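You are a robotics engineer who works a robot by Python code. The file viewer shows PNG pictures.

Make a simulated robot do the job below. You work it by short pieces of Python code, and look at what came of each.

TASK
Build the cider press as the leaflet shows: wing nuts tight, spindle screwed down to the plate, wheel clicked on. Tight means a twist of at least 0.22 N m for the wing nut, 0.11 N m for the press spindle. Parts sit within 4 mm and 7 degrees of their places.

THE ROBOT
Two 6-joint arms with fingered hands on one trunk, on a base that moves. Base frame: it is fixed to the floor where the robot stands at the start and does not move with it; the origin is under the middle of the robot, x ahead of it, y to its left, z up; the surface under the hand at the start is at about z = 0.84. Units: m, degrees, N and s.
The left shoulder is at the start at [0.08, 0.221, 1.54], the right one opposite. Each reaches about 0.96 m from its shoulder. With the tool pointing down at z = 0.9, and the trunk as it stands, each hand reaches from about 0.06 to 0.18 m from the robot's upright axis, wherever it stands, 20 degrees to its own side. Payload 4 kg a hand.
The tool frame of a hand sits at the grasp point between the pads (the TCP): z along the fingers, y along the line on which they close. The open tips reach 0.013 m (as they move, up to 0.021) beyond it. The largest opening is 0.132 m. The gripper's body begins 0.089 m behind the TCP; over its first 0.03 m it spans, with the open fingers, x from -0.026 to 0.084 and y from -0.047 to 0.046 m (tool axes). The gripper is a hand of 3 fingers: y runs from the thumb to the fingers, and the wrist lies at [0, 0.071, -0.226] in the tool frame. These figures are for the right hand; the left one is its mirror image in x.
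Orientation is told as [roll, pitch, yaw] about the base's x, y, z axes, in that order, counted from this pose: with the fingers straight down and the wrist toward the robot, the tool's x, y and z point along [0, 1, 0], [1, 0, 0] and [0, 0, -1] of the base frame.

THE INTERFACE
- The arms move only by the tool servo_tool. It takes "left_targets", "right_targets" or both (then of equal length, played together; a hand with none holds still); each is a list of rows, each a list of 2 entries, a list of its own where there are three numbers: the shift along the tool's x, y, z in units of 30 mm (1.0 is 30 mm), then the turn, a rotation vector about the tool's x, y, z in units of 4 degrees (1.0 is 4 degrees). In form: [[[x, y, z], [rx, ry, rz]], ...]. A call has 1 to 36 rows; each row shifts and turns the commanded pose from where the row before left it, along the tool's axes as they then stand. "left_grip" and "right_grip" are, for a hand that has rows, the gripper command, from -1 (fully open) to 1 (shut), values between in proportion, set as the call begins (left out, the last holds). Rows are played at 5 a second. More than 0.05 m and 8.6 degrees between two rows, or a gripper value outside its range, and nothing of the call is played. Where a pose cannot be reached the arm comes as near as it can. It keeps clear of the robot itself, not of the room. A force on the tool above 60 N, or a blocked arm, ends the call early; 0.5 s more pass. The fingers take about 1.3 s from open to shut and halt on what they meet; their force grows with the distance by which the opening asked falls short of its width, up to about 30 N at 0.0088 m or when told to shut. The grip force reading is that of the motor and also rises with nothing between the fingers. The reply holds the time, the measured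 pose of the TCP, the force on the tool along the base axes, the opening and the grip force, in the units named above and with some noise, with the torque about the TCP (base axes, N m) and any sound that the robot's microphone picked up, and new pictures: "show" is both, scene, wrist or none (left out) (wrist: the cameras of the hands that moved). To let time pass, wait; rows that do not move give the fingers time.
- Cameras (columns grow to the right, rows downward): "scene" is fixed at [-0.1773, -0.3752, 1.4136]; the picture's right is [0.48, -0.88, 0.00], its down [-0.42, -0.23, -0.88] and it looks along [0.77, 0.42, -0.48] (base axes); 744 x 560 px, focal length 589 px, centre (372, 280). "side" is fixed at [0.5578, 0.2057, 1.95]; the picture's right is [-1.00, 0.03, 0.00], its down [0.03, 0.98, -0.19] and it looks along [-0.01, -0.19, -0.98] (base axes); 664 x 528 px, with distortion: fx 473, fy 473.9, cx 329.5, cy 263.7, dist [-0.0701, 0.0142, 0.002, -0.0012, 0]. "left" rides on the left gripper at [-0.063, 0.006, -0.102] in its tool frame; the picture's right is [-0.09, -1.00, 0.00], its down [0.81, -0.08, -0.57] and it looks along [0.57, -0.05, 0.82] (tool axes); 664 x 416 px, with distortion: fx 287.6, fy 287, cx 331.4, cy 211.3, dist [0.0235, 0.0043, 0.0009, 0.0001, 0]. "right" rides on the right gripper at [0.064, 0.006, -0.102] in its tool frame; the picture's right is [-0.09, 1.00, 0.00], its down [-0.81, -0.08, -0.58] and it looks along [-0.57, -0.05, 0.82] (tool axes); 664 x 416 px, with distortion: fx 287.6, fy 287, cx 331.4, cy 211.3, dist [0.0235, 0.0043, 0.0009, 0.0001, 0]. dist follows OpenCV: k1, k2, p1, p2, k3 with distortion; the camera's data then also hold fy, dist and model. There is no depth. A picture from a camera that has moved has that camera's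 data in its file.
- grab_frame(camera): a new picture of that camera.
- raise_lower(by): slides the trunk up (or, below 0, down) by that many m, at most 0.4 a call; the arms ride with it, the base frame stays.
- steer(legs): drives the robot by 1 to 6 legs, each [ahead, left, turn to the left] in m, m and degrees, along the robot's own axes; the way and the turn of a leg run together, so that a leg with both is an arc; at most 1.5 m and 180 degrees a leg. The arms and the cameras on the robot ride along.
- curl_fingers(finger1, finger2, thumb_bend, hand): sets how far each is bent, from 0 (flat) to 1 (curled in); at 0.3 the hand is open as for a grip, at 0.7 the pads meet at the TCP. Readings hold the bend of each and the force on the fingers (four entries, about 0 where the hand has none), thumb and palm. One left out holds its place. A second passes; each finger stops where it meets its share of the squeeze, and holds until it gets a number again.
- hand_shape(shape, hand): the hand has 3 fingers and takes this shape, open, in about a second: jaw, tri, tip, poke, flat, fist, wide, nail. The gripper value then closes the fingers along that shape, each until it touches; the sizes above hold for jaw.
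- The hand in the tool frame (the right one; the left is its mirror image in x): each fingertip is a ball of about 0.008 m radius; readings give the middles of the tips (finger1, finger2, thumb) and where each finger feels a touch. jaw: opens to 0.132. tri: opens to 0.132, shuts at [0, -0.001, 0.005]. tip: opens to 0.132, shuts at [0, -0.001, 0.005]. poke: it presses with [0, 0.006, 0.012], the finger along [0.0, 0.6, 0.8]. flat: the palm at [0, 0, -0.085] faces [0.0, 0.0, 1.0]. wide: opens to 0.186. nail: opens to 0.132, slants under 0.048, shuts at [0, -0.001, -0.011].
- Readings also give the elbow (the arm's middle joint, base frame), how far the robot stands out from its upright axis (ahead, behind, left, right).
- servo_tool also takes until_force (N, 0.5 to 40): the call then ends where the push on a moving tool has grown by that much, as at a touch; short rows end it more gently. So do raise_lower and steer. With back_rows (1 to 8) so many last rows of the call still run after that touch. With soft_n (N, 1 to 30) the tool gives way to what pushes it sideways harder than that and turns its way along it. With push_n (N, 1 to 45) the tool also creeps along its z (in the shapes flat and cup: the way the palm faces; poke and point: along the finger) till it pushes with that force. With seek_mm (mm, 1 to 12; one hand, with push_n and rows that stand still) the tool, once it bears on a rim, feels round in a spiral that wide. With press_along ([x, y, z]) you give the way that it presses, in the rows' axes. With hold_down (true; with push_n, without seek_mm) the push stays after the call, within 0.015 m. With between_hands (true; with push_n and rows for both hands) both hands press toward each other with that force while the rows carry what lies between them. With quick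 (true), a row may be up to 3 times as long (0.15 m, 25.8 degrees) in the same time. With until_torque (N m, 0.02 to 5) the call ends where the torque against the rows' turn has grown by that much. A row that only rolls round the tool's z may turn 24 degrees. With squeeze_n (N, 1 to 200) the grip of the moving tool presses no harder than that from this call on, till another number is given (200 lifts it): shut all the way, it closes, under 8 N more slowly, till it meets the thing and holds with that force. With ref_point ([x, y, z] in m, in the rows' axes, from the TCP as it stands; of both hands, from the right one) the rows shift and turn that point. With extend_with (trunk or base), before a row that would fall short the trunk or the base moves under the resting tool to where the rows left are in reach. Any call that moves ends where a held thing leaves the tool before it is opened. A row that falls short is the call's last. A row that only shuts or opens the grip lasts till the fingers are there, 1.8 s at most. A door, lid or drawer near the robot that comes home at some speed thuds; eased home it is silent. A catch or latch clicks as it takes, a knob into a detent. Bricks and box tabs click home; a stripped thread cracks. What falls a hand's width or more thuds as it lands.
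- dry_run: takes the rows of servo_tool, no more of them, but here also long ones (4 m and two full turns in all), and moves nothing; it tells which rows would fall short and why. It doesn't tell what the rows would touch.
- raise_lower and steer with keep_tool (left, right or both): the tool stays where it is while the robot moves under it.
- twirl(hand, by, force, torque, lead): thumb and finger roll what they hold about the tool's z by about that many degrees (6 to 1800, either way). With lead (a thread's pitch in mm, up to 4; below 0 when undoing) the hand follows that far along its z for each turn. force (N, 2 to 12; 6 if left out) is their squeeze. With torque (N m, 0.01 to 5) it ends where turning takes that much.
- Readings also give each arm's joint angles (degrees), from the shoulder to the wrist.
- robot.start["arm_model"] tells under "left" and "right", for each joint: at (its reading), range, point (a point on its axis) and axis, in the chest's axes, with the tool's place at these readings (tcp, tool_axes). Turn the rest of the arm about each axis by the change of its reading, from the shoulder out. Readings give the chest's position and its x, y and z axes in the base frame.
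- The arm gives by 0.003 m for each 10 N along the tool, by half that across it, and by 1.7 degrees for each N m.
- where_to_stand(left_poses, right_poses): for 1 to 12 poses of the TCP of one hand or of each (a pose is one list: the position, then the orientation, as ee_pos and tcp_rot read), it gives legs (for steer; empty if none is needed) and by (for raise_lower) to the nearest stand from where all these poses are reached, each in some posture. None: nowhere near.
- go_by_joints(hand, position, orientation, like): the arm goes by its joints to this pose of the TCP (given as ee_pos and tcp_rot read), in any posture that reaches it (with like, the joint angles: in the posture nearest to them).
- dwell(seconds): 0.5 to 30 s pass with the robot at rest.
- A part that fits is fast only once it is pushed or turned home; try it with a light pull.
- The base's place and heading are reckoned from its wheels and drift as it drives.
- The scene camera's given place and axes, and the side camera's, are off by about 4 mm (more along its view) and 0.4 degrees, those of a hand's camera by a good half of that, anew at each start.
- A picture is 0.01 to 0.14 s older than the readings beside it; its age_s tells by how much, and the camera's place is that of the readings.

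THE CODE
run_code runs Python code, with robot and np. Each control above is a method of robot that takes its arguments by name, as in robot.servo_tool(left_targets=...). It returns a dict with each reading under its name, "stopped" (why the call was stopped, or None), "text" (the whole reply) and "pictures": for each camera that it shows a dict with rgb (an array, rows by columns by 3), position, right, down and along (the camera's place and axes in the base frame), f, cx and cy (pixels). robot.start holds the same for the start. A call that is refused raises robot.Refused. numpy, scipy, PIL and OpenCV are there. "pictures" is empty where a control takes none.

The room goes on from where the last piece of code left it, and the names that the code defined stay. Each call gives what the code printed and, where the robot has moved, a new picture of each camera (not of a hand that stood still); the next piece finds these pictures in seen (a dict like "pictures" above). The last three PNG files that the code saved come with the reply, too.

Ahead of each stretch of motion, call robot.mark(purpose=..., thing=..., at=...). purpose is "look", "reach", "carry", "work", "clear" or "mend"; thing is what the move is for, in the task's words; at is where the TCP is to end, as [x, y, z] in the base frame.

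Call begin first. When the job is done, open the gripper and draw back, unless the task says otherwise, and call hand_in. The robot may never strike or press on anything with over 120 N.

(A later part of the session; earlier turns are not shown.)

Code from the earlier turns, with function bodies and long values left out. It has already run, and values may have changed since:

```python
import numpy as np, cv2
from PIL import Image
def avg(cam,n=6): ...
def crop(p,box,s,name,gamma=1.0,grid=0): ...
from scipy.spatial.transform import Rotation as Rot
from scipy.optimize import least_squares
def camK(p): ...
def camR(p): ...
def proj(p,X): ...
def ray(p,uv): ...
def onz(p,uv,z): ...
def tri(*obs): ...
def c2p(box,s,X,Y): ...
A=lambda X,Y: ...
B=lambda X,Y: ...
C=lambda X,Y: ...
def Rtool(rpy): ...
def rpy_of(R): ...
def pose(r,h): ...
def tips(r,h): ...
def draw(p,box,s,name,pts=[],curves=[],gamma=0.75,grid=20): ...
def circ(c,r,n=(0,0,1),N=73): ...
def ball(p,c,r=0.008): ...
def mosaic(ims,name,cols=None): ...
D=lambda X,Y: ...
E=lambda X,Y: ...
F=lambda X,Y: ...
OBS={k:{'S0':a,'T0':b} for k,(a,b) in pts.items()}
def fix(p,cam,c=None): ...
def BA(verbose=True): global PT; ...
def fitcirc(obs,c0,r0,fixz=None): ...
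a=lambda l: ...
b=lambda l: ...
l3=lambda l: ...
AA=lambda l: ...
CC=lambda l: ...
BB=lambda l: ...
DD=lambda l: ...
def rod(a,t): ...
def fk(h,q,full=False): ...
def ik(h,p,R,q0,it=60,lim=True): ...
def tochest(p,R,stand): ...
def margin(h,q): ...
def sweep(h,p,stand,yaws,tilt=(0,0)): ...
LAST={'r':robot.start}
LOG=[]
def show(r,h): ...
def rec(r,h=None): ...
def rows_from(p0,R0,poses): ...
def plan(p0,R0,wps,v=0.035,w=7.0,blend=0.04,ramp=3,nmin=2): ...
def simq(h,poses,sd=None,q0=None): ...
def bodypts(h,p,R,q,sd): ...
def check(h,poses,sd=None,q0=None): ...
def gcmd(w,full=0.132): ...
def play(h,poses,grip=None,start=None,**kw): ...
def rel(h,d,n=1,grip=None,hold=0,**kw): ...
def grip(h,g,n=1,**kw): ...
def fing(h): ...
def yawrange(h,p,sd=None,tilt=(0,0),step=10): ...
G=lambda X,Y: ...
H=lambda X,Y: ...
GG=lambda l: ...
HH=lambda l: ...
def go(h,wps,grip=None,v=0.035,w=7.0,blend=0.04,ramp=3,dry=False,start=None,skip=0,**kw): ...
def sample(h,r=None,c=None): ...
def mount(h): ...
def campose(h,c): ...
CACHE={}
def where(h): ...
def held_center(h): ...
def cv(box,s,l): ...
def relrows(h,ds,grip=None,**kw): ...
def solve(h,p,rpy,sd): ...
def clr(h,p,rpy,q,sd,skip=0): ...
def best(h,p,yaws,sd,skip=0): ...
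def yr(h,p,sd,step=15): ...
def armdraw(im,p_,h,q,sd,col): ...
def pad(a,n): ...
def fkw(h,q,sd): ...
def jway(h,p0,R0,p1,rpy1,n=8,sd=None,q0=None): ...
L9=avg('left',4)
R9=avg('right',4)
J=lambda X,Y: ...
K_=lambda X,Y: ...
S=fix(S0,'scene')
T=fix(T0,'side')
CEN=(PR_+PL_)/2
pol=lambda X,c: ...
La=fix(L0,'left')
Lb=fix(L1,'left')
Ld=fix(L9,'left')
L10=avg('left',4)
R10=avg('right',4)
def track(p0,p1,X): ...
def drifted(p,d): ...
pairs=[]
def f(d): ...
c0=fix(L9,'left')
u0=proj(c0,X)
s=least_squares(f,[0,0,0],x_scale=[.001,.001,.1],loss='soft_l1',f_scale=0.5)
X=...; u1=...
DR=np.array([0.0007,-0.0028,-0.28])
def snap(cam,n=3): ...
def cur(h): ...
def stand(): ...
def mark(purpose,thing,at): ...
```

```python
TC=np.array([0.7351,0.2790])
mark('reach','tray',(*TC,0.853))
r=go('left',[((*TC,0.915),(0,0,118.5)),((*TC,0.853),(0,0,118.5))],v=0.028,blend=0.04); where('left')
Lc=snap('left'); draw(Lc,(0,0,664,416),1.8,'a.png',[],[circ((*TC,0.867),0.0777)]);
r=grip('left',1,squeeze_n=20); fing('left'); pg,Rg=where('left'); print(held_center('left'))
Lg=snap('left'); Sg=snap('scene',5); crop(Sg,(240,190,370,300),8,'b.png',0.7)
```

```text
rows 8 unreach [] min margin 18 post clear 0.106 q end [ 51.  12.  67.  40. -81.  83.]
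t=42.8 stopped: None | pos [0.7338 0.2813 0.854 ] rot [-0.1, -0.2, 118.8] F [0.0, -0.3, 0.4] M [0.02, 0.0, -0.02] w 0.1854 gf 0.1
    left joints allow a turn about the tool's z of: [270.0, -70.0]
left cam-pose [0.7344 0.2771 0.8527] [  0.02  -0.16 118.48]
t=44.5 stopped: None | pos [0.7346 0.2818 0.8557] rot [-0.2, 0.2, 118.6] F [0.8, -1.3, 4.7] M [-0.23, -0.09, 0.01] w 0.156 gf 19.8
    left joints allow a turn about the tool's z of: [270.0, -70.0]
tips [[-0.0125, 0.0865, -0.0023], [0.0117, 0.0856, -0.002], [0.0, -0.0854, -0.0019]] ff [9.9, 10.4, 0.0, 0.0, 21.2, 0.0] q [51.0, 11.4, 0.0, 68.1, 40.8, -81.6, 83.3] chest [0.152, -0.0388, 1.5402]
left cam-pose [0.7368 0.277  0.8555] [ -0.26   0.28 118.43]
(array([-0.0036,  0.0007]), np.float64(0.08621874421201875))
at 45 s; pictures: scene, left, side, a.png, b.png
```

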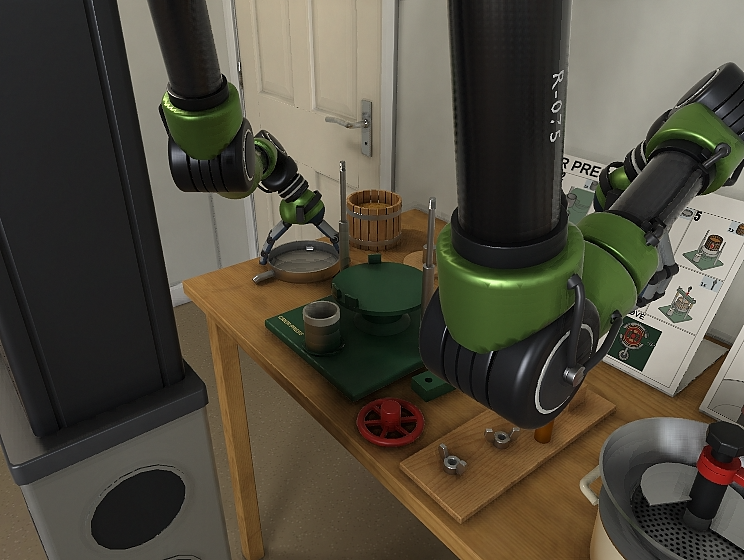

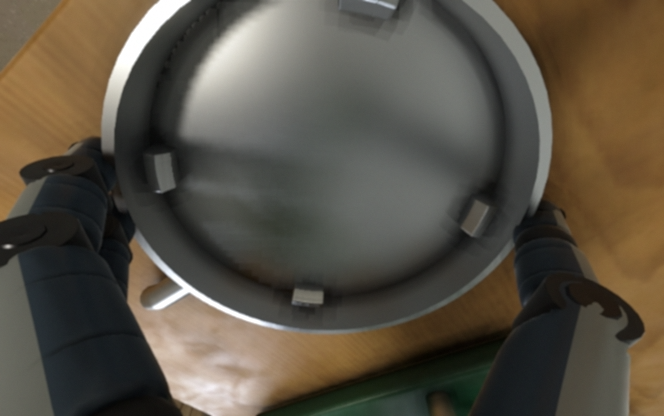

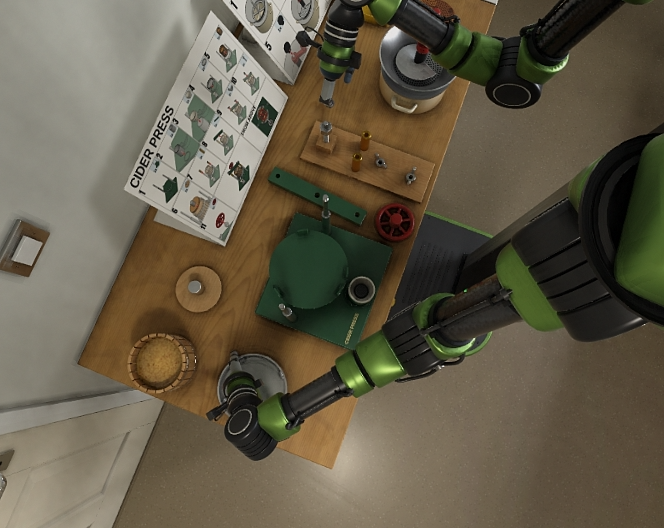

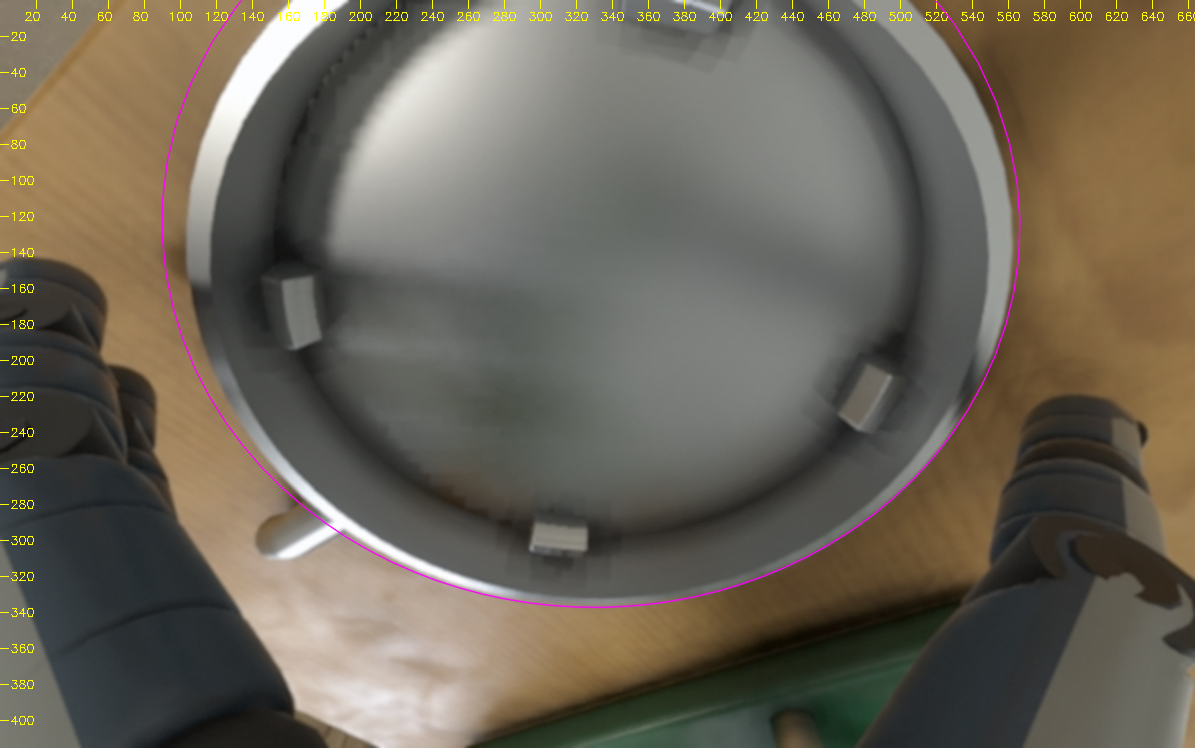

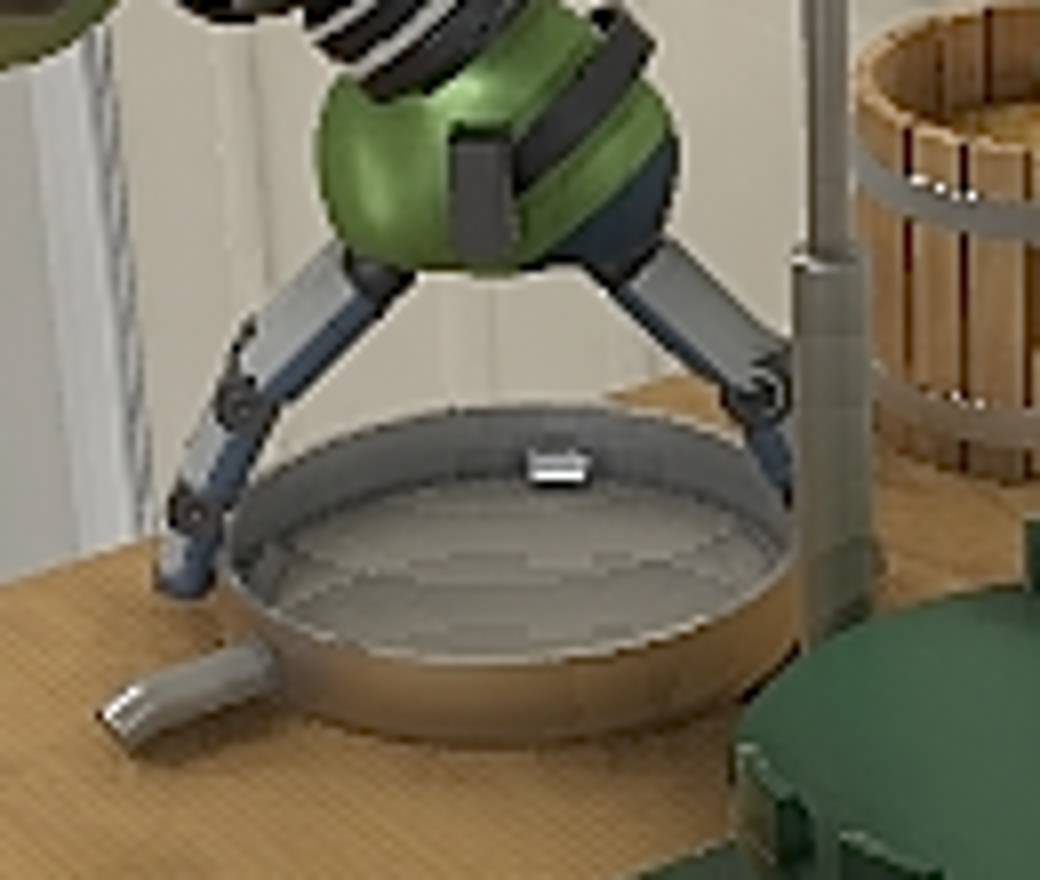

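```python
def fitcirc(obs,c0,r0,fixz=None,fixr=None,det=False):
    def f(x):
        z=x[2] if fixz is None else fixz; rr=x[3] if fixr is None else fixr; out=[]
        cc=circ([x[0],x[1],z],rr,N=1441)
        for p,uvs in obs:
            u=proj(p,cc)
            for q in uvs:
                d=np.linalg.norm(u-q,axis=1); i=min(d.argmin(),1439); t=u[i+1]-u[i]; t/=np.linalg.norm(t); e=q-u[i]; out.append(e[0]*t[1]-e[1]*t[0])
        if fixz is not None: out.append(x[2]-fixz)
        if fixr is not None: out.append(x[3]-fixr)
        return np.array(out)
    s=least_squares(f,[*c0,r0],jac='3-point',x_scale=0.001,diff_step=1e-4)
    if det: print(s.fun.round(1))
    return s.x, np.round(np.sqrt(np.mean(s.fun**2)),2)
close=(Lc,cv((0,0),1.8,[(187,250),(285,0),(1012,255),(915,0),(595,603),(300,500),(880,512),(215,115),(985,115),(435,578),(750,580)]))
obs=[(T,b([(84,150),(320,388),(140,302),(500,316),(555,235)])+HH([(280,318),(140,378)])),(La,l3([(121,340),(360,114),(645,375),(410,609),(200,540),(180,190),(550,195),(560,550)])),(Lb,GG([(49,245),(245,27),(490,300),(300,524),(130,440),(110,85),(410,125)])),(Ld,[K_(518,190),K_(1104,165),K_(800,492),K_(600,405),K_(1020,385),K_(572,0),K_(1062,0)]),(S,a([(539,232),(800,105),(790,337),(620,142),(620,308),(1000,143),(980,297)]))]
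print(fitcirc([close],(0.735,0.279,0.866),0.078,det=True))
print(fitcirc([close],(0.735,0.279,0.866),0.078,fixr=0.0777,det=True))
print(fitcirc(obs+[close],(0.735,0.279,0.866),0.078,det=True))
print(Lc['position'], Lg['position'], L10['position'])
```

```text
[ 1.  -1.6  0.8 -1.9  1.6 -2.7 -1.2  2.2  1.7 -1.   0.4]
(array([0.7179, 0.2658, 0.8394, 0.1007]), np.float64(1.59))
[ 1.  -1.6  0.8 -1.9  1.6 -2.7 -1.2  2.2  1.7 -1.   0.4  0. ]
(array([0.7338, 0.2764, 0.8652, 0.0777]), np.float64(1.52))
[-1.3 -1.2 -1.5 -1.  -0.7 -0.7 -1.  -1.  -0.5 -1.4 -1.7 -5.4 -0.5  1.8  0.2 -0.9  0.7 -1.2 -2.5 -0.2  1.   4.7 -2.9 -2.5 -1.3 -1.6 -0.9 -5.6 -4.  -0.7 -0.4
 -0.4 -0.8  0.1  0.3 -0.3  2.6  0.6  1.  -1.   1.9 -2.  -1.2  4.2  2.2 -0.6  0.6]
(array([0.7346, 0.2772, 0.8666, 0.0767]), np.float64(2.0))
[0.7874 0.3124 0.9523] [0.7891 0.3126 0.9554] [0.7656 0.3246 1.0749]
at 45 s; pictures: none, as the robot has not moved
```

```python
FRONT=np.array([np.cos(np.radians(157.24)),np.sin(np.radians(157.24))])
mark('carry','tray',(*CEN,0.945))
r=go('left',[((0.7351,0.2785,0.885),(0,0,118.5))],v=0.012,ramp=2); fing('left'); where('left')
Lg2=snap('left'); Sg2=snap('scene',5); crop(Sg2,(240,180,370,290),8,'b.png',0.7)
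i=np.abs(Lg2['rgb'].astype(int)-Lg['rgb'].astype(int)); Image.fromarray(((Lg2['rgb'].astype(int)+Lg['rgb'].astype(int))//2).astype(np.uint8)).resize((1328,832)).save('a.png')
```

```text
rows 5 unreach [] min margin 30 post clear 0.105 q end [ 51.  11.  74.  40. -85.  87.]
t=46.1 stopped: stopped in row 5 (left hand): the held thing left the tool; the commanded pose is now the measured one | pos [0.7314 0.2824 0.8794] rot [0.3, -0.3, 118.7] F [0.3, 0.0, 0.1] M [-0.02, 0.02, 0.01] w 0.0723 gf 20.4
    left joints allow a turn about the tool's z of: [70.0, -70.0] / stopped in row 5 (left hand): the held thing left the tool; the commanded pose is now the measured one
tips [[-0.012, 0.0454, 0.0079], [0.0117, 0.0451, 0.0078], [0.0005, -0.0369, 0.0057]] ff [0.0, 0.1, 0.0, 0.1, 0.0, 0.0] q [51.0, 10.3, 0.0, 74.1, 39.9, -85.6, 86.8] chest [0.1523, -0.0383, 1.5401]
left cam-pose [0.7335 0.2785 0.8806] [  0.28  -0.21 118.43]
at 48 s; pictures: scene, left, side, b.png, a.png
```

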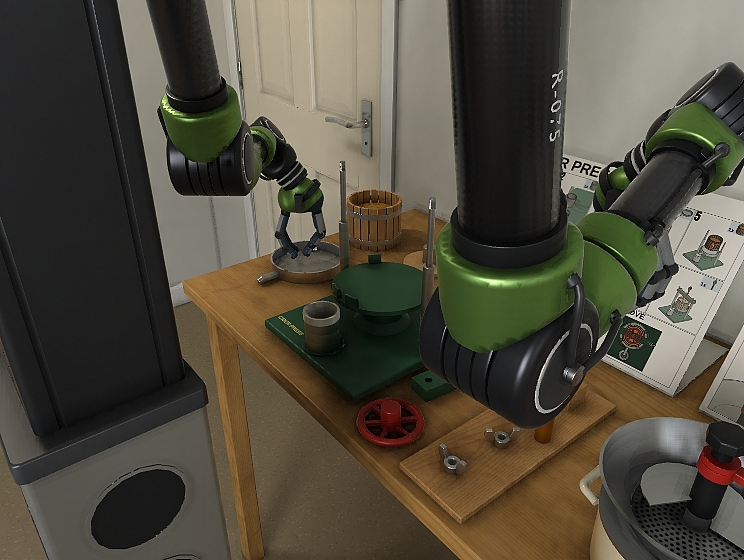

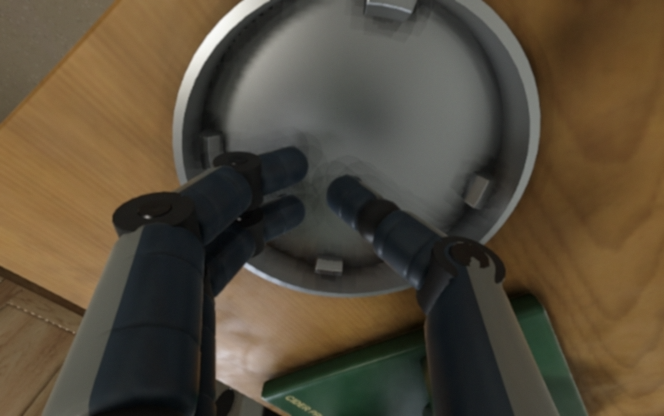

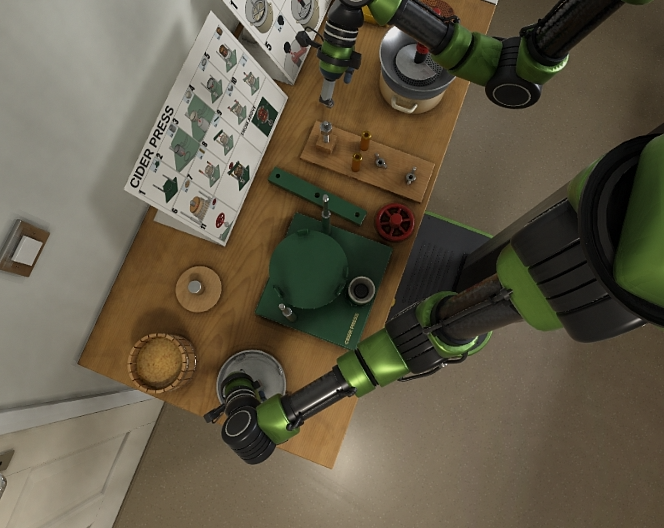

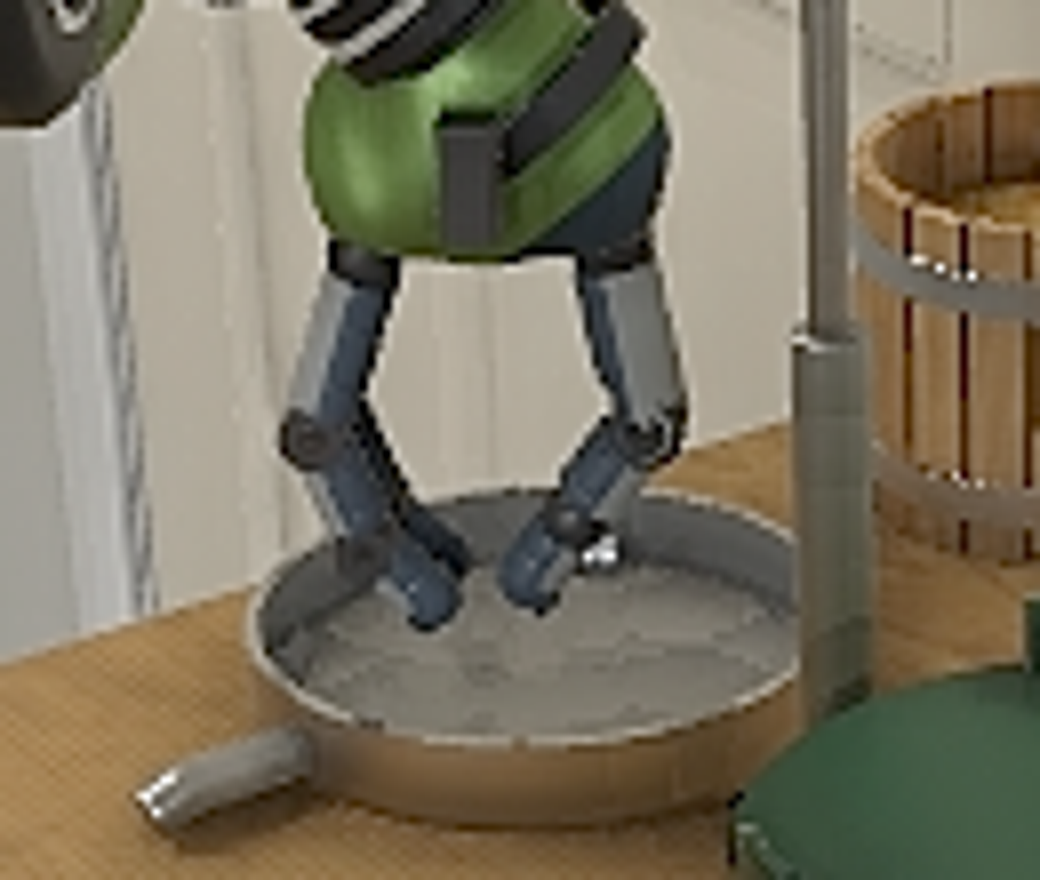

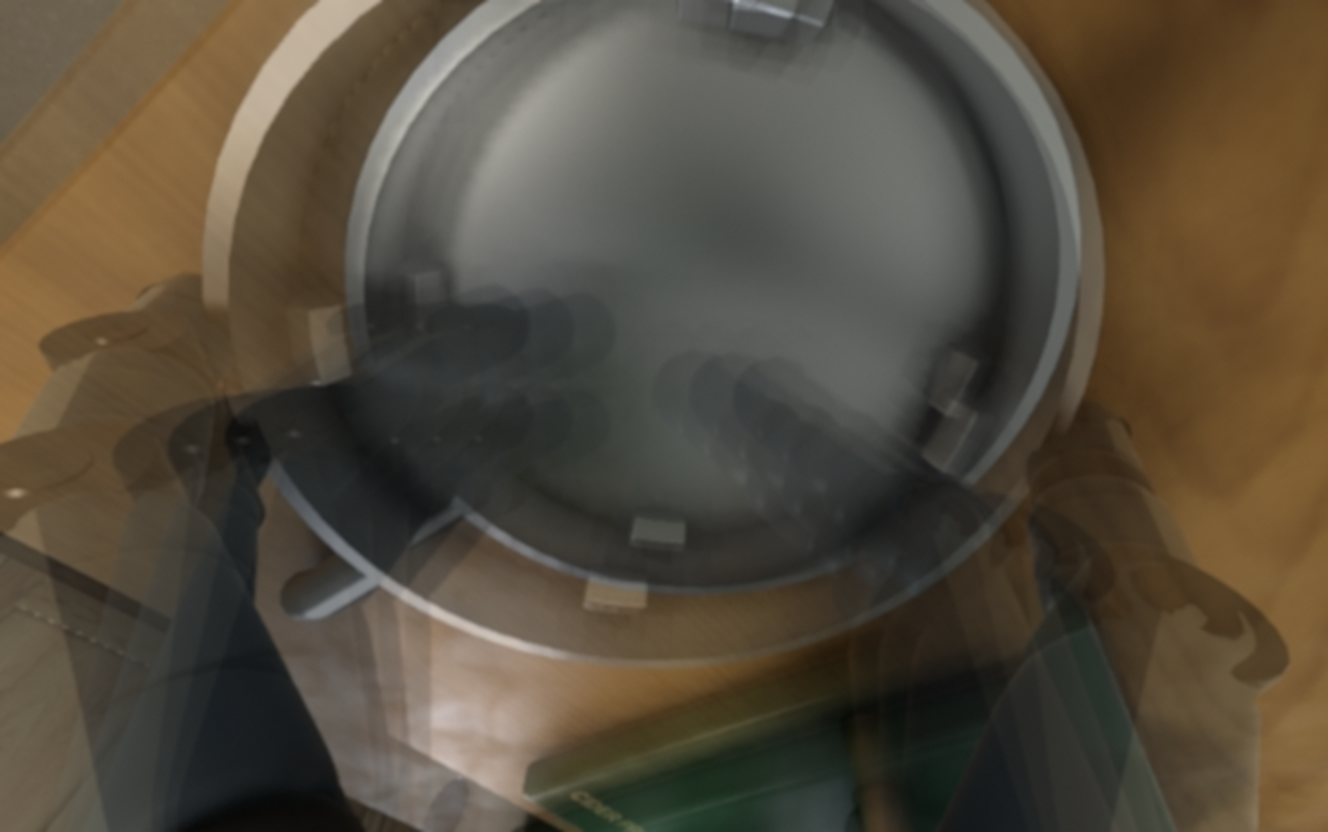

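```python
for e in LOG:
    if e['clock'] in (9.3,12.2,22.1,44.5,46.1) or abs(e['clock']-44.5)<0.06 or abs(e['clock']-9.3)<0.06 or abs(e['clock']-12.2)<0.06:
        print('\n'.join(l for l in e['text'].split('\n') if not l.startswith(('right','trunk','robot','stands','chest'))));print()
Lc=snap('left'); Sc=snap('scene',6); Tc=snap('side',6)
Image.fromarray(Lc['rgb']).resize((1328,832),Image.BICUBIC).save('a.png')
crop(Sc,(255,185,345,285),10,'b.png',0.7)
```

```text
clock: 9.3
left_ee_pos: [0.5501, 0.292, 0.8867]
left_tcp_rot: [0.0, 0.0, 99.9]
left_contact_force: [-0.5, 0.1, 0.4]
left_mean force: [0.02, -0.08, 0.11]
left_moment: [0.03, -0.01, 0.01]
left_width: 0.0485
left_finger_force: 12.2
left_shape: jaw
left_bend: [0.55, 0.55, 0.55]
left_finger forces: [5.5, 5.9, 0.0, 0.0, 11.2, 0.0]
left_fingertips: [[-0.0119, 0.0321, 0.0054], [0.0117, 0.0328, 0.0042], [-0.0004, -0.0321, 0.0045]]
left_touch: [[-0.0094, 0.0266, 0.0053], [0.0093, 0.0286, 0.0044], [0.0007, -0.026, 0.0039]]
left_joint angles: [17.2, 16.1, 0.0, 67.4, 39.6, -89.5, 80.1]
left_elbow: [0.2134, 0.2631, 1.192]
left joints allow a turn about the tool's z of: [260.0, -80.0]

clock: 12.2
left_ee_pos: [0.4826, 0.0705, 0.9228]
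left_tcp_rot: [0.2, -0.1, 69.9]
left_contact_force: [-1.8, -0.7, -1.0]
left_moment: [0.02, -0.03, -0.03]
left_width: 0.0484
left_finger_force: 12.2
left_shape: jaw
left_bend: [0.56, 0.55, 0.55]
left_finger forces: [6.3, 6.3, 0.1, 0.1, 11.5, 0.0]
left_fingertips: [[-0.0119, 0.0321, 0.0054], [0.0117, 0.0328, 0.0042], [-0.0004, -0.0321, 0.0045]]
left_touch: [[-0.0085, 0.0266, 0.0051], [0.0092, 0.0277, 0.0049], [0.0001, -0.0263, 0.0039]]
left_joint angles: [-11.4, 8.0, 0.0, 84.3, 39.7, -97.4, 84.8]
left_elbow: [0.1672, 0.2022, 1.1717]
left joints allow a turn about the tool's z of: [30.0, -80.0]

clock: 22.1
left_ee_pos: [0.583, 0.3828, 0.867]
left_tcp_rot: [0.4, -0.1, 100.0]
left_contact_force: [0.1, 0.5, 0.0]
left_mean force: [0.1, 0.06, 0.13]
left_moment: [0.02, 0.0, 0.0]
left_width: 0.0504
left_finger_force: 14.9
left_shape: jaw
left_bend: [0.55, 0.54, 0.55]
left_finger forces: [6.8, 7.2, 0.1, 0.0, 13.9, 0.1]
left_fingertips: [[-0.0112, 0.0331, 0.0051], [0.0128, 0.0334, 0.0049], [-0.0005, -0.0334, 0.0026]]
left_touch: [[-0.0092, 0.0279, 0.0047], [0.011, 0.0284, 0.0051], [0.0009, -0.0272, 0.0027]]
left_joint angles: [25.4, 31.6, 0.0, 39.5, 38.3, -85.1, 66.4]
left_elbow: [0.2841, 0.3184, 1.2397]
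left joints allow a turn about the tool's z of: [20.0, -90.0]

clock: 44.5
left_ee_pos: [0.7346, 0.2818, 0.8557]
left_tcp_rot: [-0.2, 0.2, 118.6]
left_contact_force: [0.8, -1.3, 4.7]
left_mean force: [0.22, -0.27, 1.39]
left_moment: [-0.23, -0.09, 0.01]
left_width: 0.156
left_finger_force: 19.8
left_shape: wide
left_bend: [0.19, 0.19, 0.31]
left_finger forces: [9.9, 10.4, 0.0, 0.0, 21.2, 0.0]
left_fingertips: [[-0.0125, 0.0865, -0.0023], [0.0117, 0.0856, -0.002], [0.0, -0.0854, -0.0019]]
left_touch: [[-0.0106, 0.0783, -0.0109], [0.0108, 0.0785, -0.011], [-0.0001, -0.0761, -0.0106]]
left_joint angles: [51.0, 11.4, 0.0, 68.1, 40.8, -81.6, 83.3]
left_elbow: [0.4073, 0.1888, 1.1801]
left joints allow a turn about the tool's z of: [270.0, -70.0]

clock: 46.1
left_ee_pos: [0.7314, 0.2824, 0.8794]
left_tcp_rot: [0.3, -0.3, 118.7]
left_contact_force: [0.3, 0.0, 0.1]
left_moment: [-0.02, 0.02, 0.01]
left_width: 0.0723
left_finger_force: 20.4
left_shape: wide
left_bend: [0.47, 0.47, 0.56]
left_finger forces: [0.0, 0.1, 0.0, 0.1, 0.0, 0.0]
left_fingertips: [[-0.012, 0.0454, 0.0079], [0.0117, 0.0451, 0.0078], [0.0005, -0.0369, 0.0057]]
left_joint angles: [51.0, 10.3, 0.0, 74.1, 39.9, -85.6, 86.8]
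left_elbow: [0.4025, 0.1813, 1.1791]
left joints allow a turn about the tool's z of: [70.0, -70.0]
stopped in row 5 (left hand): the held thing left the tool; the commanded pose is now the measured one
at 48 s; pictures: a.png, b.png
```

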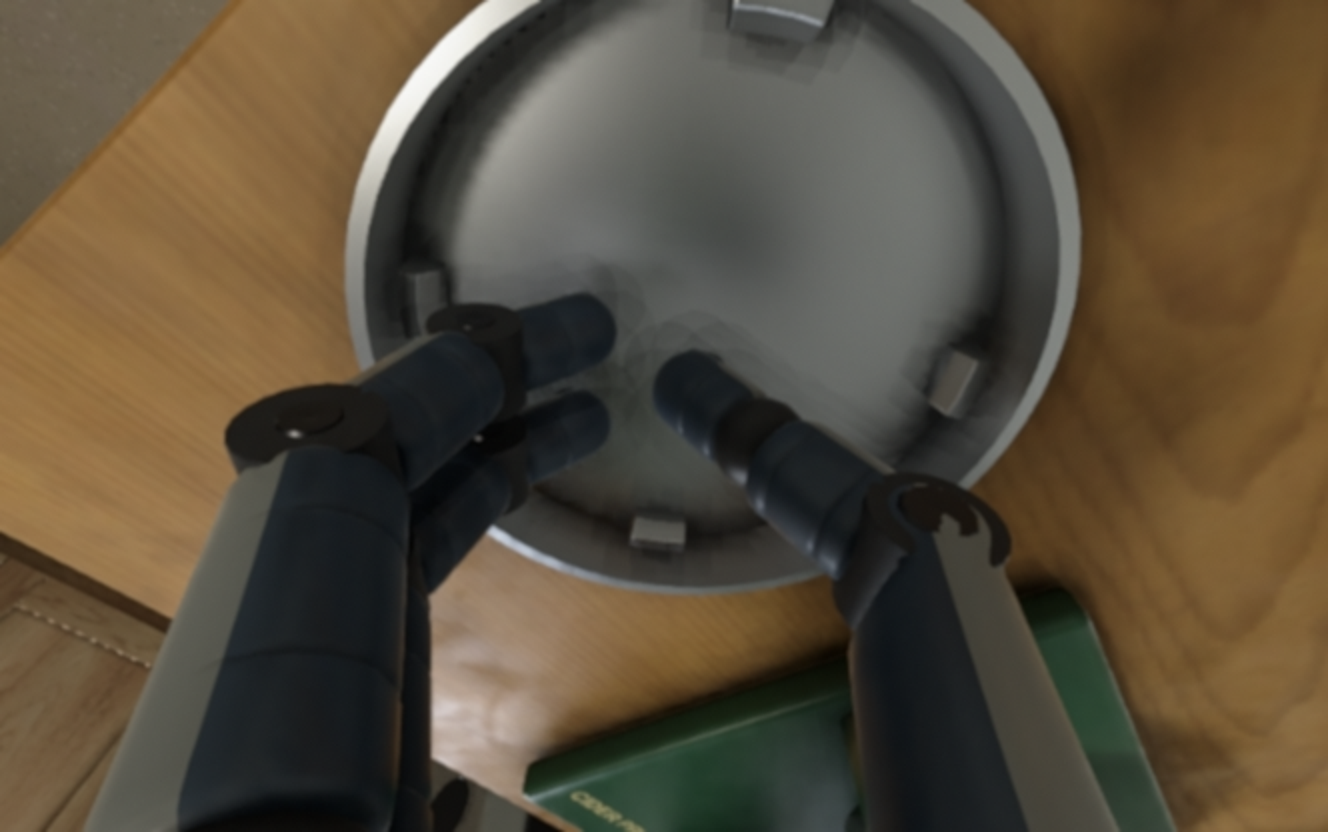

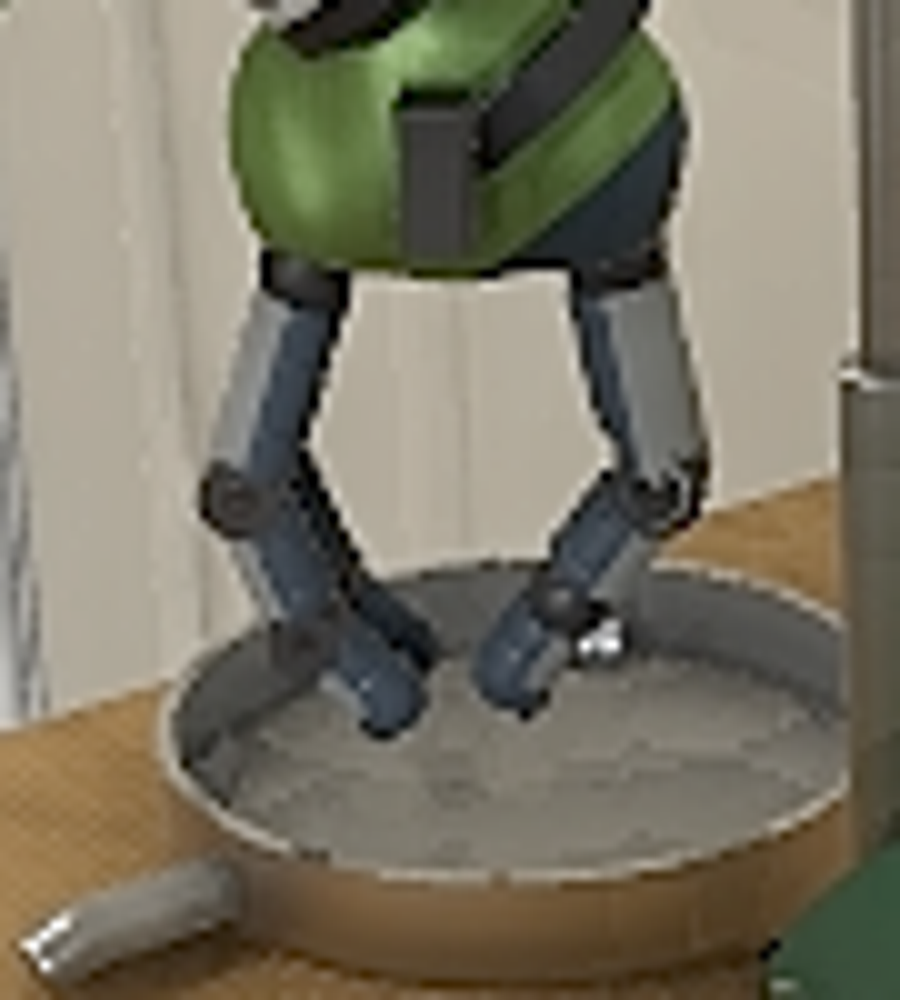

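```python
from scipy.ndimage import map_coordinates, gaussian_filter
def chan(p,mode='gray',sig=0.6):
    a_=p['rgb'].astype(float)
    g={'gray':a_.mean(2),'blue':a_[...,2],'red':a_[...,0],'br':a_[...,2]-a_[...,0],'gr':a_[...,1]-a_[...,0],'rg':a_[...,0]-a_[...,1],'rb':a_[...,0]-a_[...,2]}[mode]
    return gaussian_filter(g,sig)
def edges(p,g,X,Xout,rng=3,pol=0,thr=1.5):
    """edge points near the projected curve X; normal points toward Xout. pol=+1: brighter outside."""
    u=proj(p,X); t=np.gradient(u,axis=0); n=np.c_[t[:,1],-t[:,0]]; n/=np.linalg.norm(n,axis=1,keepdims=True)+1e-9
    n*=np.sign(((proj(p,Xout)-u)*n).sum(1))[:,None]
    s=np.arange(-rng,rng+.01,0.25); Q=u[:,None]+s[None,:,None]*n[:,None]
    v=map_coordinates(g,[Q[...,1],Q[...,0]],order=3,mode='nearest'); d=np.gradient(v,0.25,axis=1); d=np.abs(d) if pol==0 else d*pol
    i=d.argmax(1); ok=(i>0)&(i<len(s)-1)&(d.max(1)>thr)&(u[:,0]>2)&(u[:,1]>2)&(u[:,0]<g.shape[1]-3)&(u[:,1]<g.shape[0]-3)
    return u+s[i][:,None]*n,n,ok
def arc(c,r,a0,a1,N=60,n=None):
    t=np.radians(np.linspace(a0,a1,N)); X=r*np.c_[np.cos(t),np.sin(t),0*t]
    if n is not None: X=X@Rot.from_rotvec([-n[1],n[0],0]).as_matrix().T
    return np.array(c)+X
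def snapcirc(views,c,r,free='xyzr',rngs=(5,3,2),verbose=True,tilt=(0,0)):
    """views: (pic,mode,pol,[(a0,a1),...])"""
    x=np.array([*c,r,*tilt],float); idx=['xyzrab'.index(k) for k in free]; G_=[chan(p,m) for p,m,_,_ in views]
    for rg in rngs:
        E_=[]
        for (p,m,pol,arcs),g in zip(views,G_):
            for a0,a1 in arcs:
                N=max(6,int(abs(a1-a0)/4)); e,n,ok=edges(p,g,arc(x[:3],x[3],a0,a1,N,x[4:]),arc(x[:3],x[3]*1.05,a0,a1,N,x[4:]),rg,pol); E_.append((p,a0,a1,N,e,n,ok))
        def f(y):
            z=x.copy(); z[idx]=y
            return np.concatenate([(((proj(p,arc(z[:3],z[3],a0,a1,N,z[4:]))-e)*n).sum(1))[ok] for p,a0,a1,N,e,n,ok in E_])
        s=least_squares(f,x[idx],loss='cauchy',f_scale=0.5,x_scale=0.001); x[idx]=s.x
    if verbose: print('fit',x[:4],'tilt',np.degrees(x[4:]).round(1),'n',len(s.fun),'med %.2f'%np.median(np.abs(s.fun)))
    return x
x=snapcirc([(Lc,'br',-1,[(0,360)])],(0.74,0.268,0.8664),0.077,'xyr',(14,6,3,2))
x=snapcirc([(Lc,'br',-1,[(0,360)]),(Tc,'br',-1,[(0,360)])],x[:3],x[3],'xyzr',(3,2))
for v in (La,Lb,Ld): snapcirc([(v,'br',-1,[(0,360)])],(0.7351,0.279,0.8664),0.077,'xyr',(5,3,2))
TR=x
print([pol(onz(Lc,u,0.852),x[:2]) for u in cv((0,0),2,[(657,535),(952,383)])], pol(onz(Sc,c2p((255,185),10,40,957),0.849),x[:2]))
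draw(Lc,(0,0,664,416),1.8,'a.png',[],[circ(x[:3],x[3])]);
def tiltR(yaw,t): return Rtool((0,0,yaw))@rod([1,0,0],np.radians(t))
print(-tiltR(132,15)[:,2])
sd=stand()
for yaw in (122,132):
  for t in (0,-15,-25):
    R=tiltR(yaw,t); o=[]
    for c,z in ((x[:2],0.862),(x[:2],0.98),((0.50,0.22),0.99),((0.47,0.08),0.99),(CEN,0.99),(CEN,0.95)):
        p=np.r_[np.array(c)-0.075*np.array([np.cos(np.radians(yaw)),np.sin(np.radians(yaw))]),z]
        q,ok=solve('left',p,rpy_of(R),sd); o.append((ok,round(margin('left',q)),round(float(clr('left',p,rpy_of(R),q,sd)),3)))
    print(yaw,t,(-R[:,2]).round(2),o)
```

```text
fit [0.7362 0.2691 0.8664 0.0781] tilt [0. 0.] n 57 med 0.22
fit [0.7364 0.2693 0.8668 0.0778] tilt [0. 0.] n 115 med 0.24
fit [0.7346 0.2782 0.8664 0.078 ] tilt [0. 0.] n 83 med 0.25
fit [0.7346 0.2789 0.8664 0.0781] tilt [0. 0.] n 90 med 0.25
fit [0.7346 0.2774 0.8664 0.0784] tilt [0. 0.] n 65 med 0.02
[(0.0683, 204.1), (0.0659, 294.1)] (0.1191, 157.8)
[-0.1732  0.1923  0.9659]
122 0 [-0. -0.  1.] [(True, 42, 0.051), (True, 26, 0.075), (True, 20, 0.058), (True, 16, 0.056), (True, 29, 0.038), (True, 32, 0.036)]
122 -15 [ 0.14 -0.22  0.97] [(True, 43, 0.016), (True, 24, 0.05), (True, 20, 0.033), (True, 20, 0.026), (True, 21, 0.047), (True, 23, 0.034)]
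122 -25 [ 0.22 -0.36  0.91] [(True, 42, -0.008), (True, 22, 0.035), (True, 19, 0.016), (True, 15, 0.0), (True, 19, 0.048), (True, 19, 0.026)]
132 0 [-0. -0.  1.] [(True, 49, 0.052), (True, 32, 0.075), (True, 20, 0.052), (True, 16, 0.059), (True, 19, 0.049), (True, 22, 0.043)]
132 -15 [ 0.17 -0.19  0.97] [(True, 47, 0.018), (True, 28, 0.052), (True, 21, 0.025), (True, 13, 0.032), (True, 13, 0.063), (True, 15, 0.043)]
132 -25 [ 0.28 -0.31  0.91] [(True, 46, 0.0), (True, 25, 0.04), (True, 20, 0.004), (True, 9, 0.01), (True, 11, 0.053), (True, 12, 0.034)]
at 48 s; pictures: a.png
```

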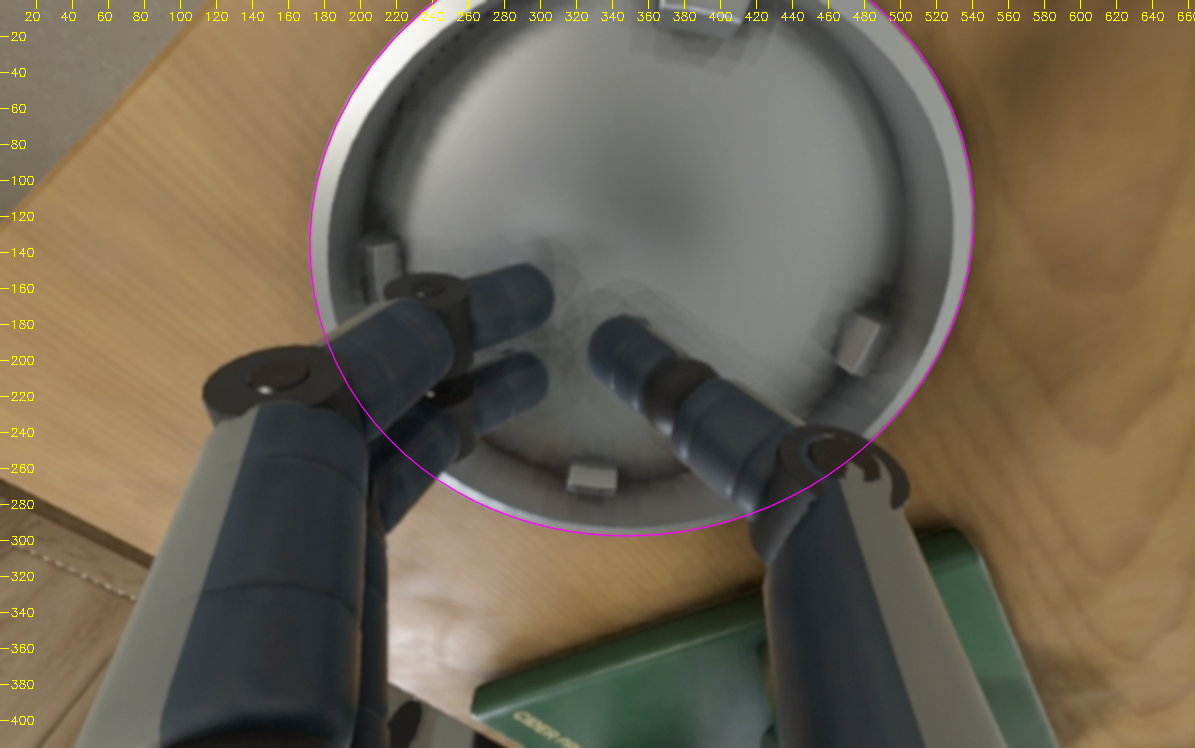

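```python
TC=TR[:2].copy(); yaw=134; u=np.array([np.cos(np.radians(yaw)),np.sin(np.radians(yaw))]); Rp=tiltR(yaw,-12)
pin=np.r_[TC-0.0755*u,0.857]-Rp@np.array([0,0,0.005]); print(pin)
mark('mend','tray',pin)
r=go('left',[((0.745,0.262,0.903),tiltR(123,-4)),((pin[0],pin[1],0.902),Rp),(pin,Rp)],grip=gcmd(0.04,0.186),v=0.025,blend=0.02); fing('left'); p,R=where('left')
print(tips(LAST['r'],'left'))
tp_=p+np.array(LAST['r']['left_fingertips'])@R.T; print([pol(t,TC) for t in tp_],tp_[:,2])
Lc=snap('left'); draw(Lc,(0,0,664,416),1.8,'a.png',[],[circ(TR[:3],0.078)]);
```

```text
[0.7896 0.2142 0.8619]
rows 9 unreach [] min margin 30 post clear 0.024 q end [ 35.  17.  63.  25. -67. 115.]
t=50.4 stopped: None | pos [0.7882 0.2173 0.8618] rot [0.1, -11.7, 134.4] F [1.1, 0.5, 1.7] M [-0.06, -0.02, 0.05] w 0.0385 gf 0.1
    left joints allow a turn about the tool's z of: [70.0, -40.0]
tips [[-0.0116, 0.0279, 0.006], [0.0124, 0.0281, 0.0058], [-0.0003, -0.029, 0.0049]] ff [0.1, 0.0, 0.1, 0.1, 1.4, 0.0] q [35.0, 16.0, 0.0, 64.8, 26.0, -66.9, 114.6] chest [0.1527, -0.0389, 1.5402]
left cam-pose [0.7892 0.2147 0.8617] [ -0.08 -11.68 134.18]
[[0.7765 0.2458 0.8616]
 [0.7593 0.2291 0.8618]
 [0.8076 0.1979 0.8511]]
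[(0.0488, 327.7), (0.0489, 299.3), (0.1034, 314.3)] [0.8615 0.8617 0.8511]
at 50 s; pictures: scene, left, side, a.png
```

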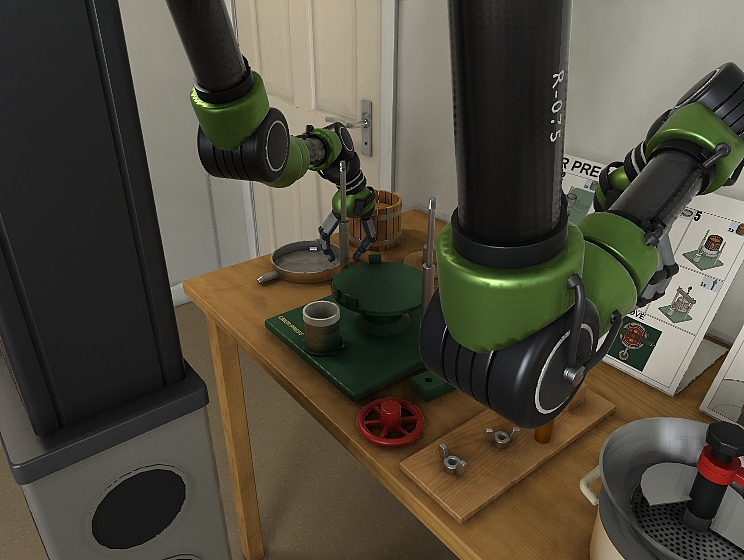

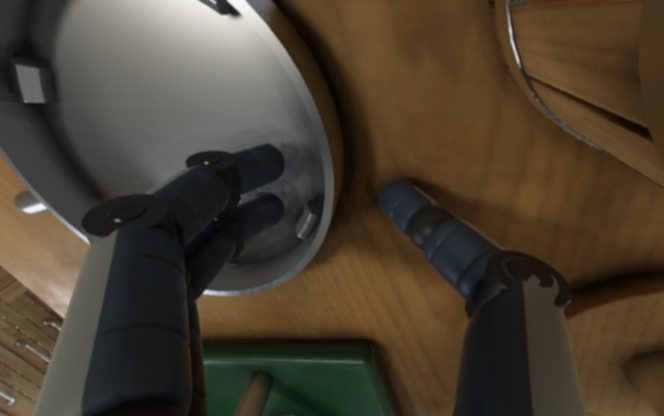

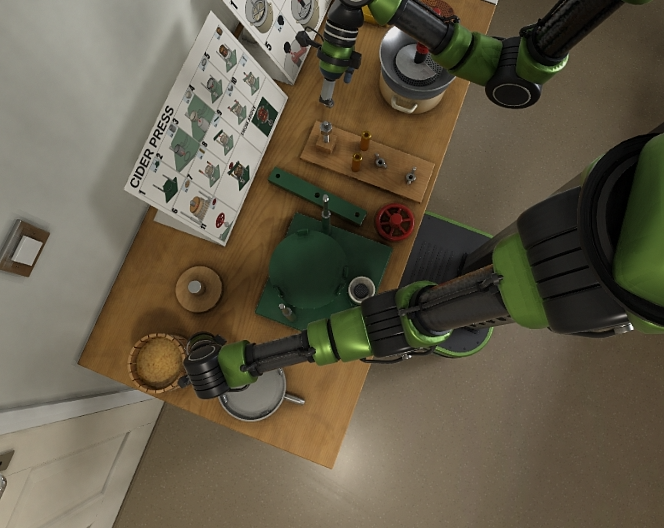

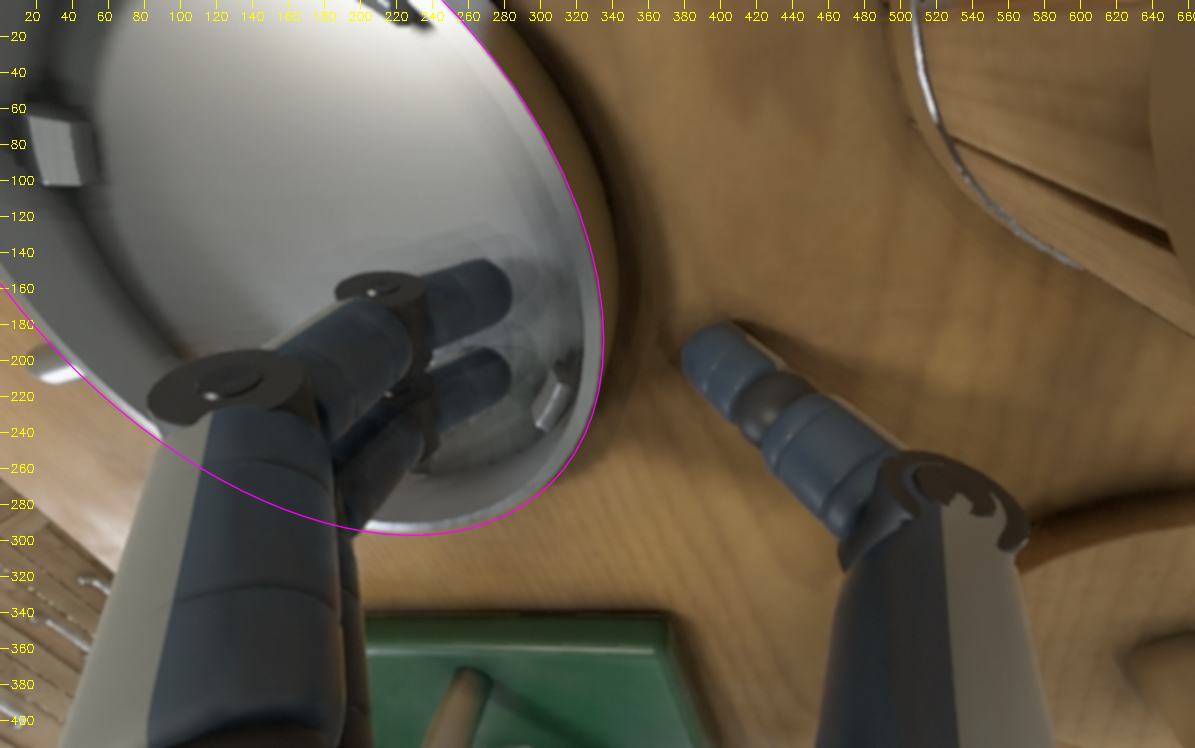

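```python
def touch(h): r=LAST['r']; print('touch',r.get(h+'_touch'),'meanF',r.get(h+'_mean force'))
r=grip('left',1,squeeze_n=30); fing('left'); touch('left'); where('left')
Lc=snap('left'); x=snapcirc([(Lc,'br',-1,[(130,290),(330,390)])],TR[:3],0.078,'xyzab',(8,4,2))
r=relrows('left',[(0,0,0.002),(0,0,0.004),(0,0,0.004),(0,0,0.004),(0,0,0.002),(0,0,0),(0,0,0),(0,0,0)]); fing('left'); touch('left'); where('left')
Lc=snap('left'); Sc=snap('scene',5); crop(Sc,(245,190,395,300),7,'b.png',0.7)
```

```text
t=52.6 stopped: None | pos [0.7879 0.2174 0.8615] rot [0.3, -12.0, 134.3] F [-0.1, 0.3, 0.5] M [0.03, 0.18, -0.09] w 0.0034 gf 29.7
    left joints allow a turn about the tool's z of: [70.0, -40.0]
tips [[-0.0115, 0.0075, 0.0044], [0.0115, 0.0137, 0.0046], [0.0003, -0.008, 0.0025]] ff [12.8, 15.3, 0.1, 0.0, 26.5, 0.0] q [35.0, 16.2, 0.0, 64.5, 25.7, -67.1, 114.8] chest [0.1533, -0.0384, 1.5386]
touch [[-0.0117, 0.0022, 0.0039], [0.016, 0.0103, 0.0121], [0.0005, -0.0025, 0.0046]] meanF [0.08, 0.09, 0.27]
left cam-pose [0.7906 0.2143 0.8617] [  0.25 -12.02 133.99]
fit [0.7379 0.2693 0.8662 0.078 ] tilt [0.2 0.3] n 34 med 0.22
t=54.3 stopped: None | pos [0.7883 0.2174 0.8744] rot [0.1, -11.9, 134.3] F [-0.3, 0.9, -0.7] M [-0.01, 0.09, -0.03] w 0.004 gf 30.2
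    left joints allow a turn about the tool's z of: [90.0, -40.0]
tips [[-0.0116, 0.0082, 0.005], [0.0122, 0.012, 0.0047], [0.0002, -0.0065, 0.0026]] ff [15.0, 13.2, 0.0, 0.1, 26.6, 0.0] q [35.0, 15.4, 0.0, 68.2, 25.4, -69.6, 116.0] chest [0.1535, -0.0383, 1.5386]
touch [[-0.0114, 0.0035, 0.0033], [0.0147, 0.0105, 0.012], [0.0013, -0.0025, 0.0045]] meanF [-0.36, 0.03, -1.45]
left cam-pose [0.7889 0.2137 0.8752] [  0.08 -11.84 134.07]
at 54 s; pictures: scene, left, side, b.png
```

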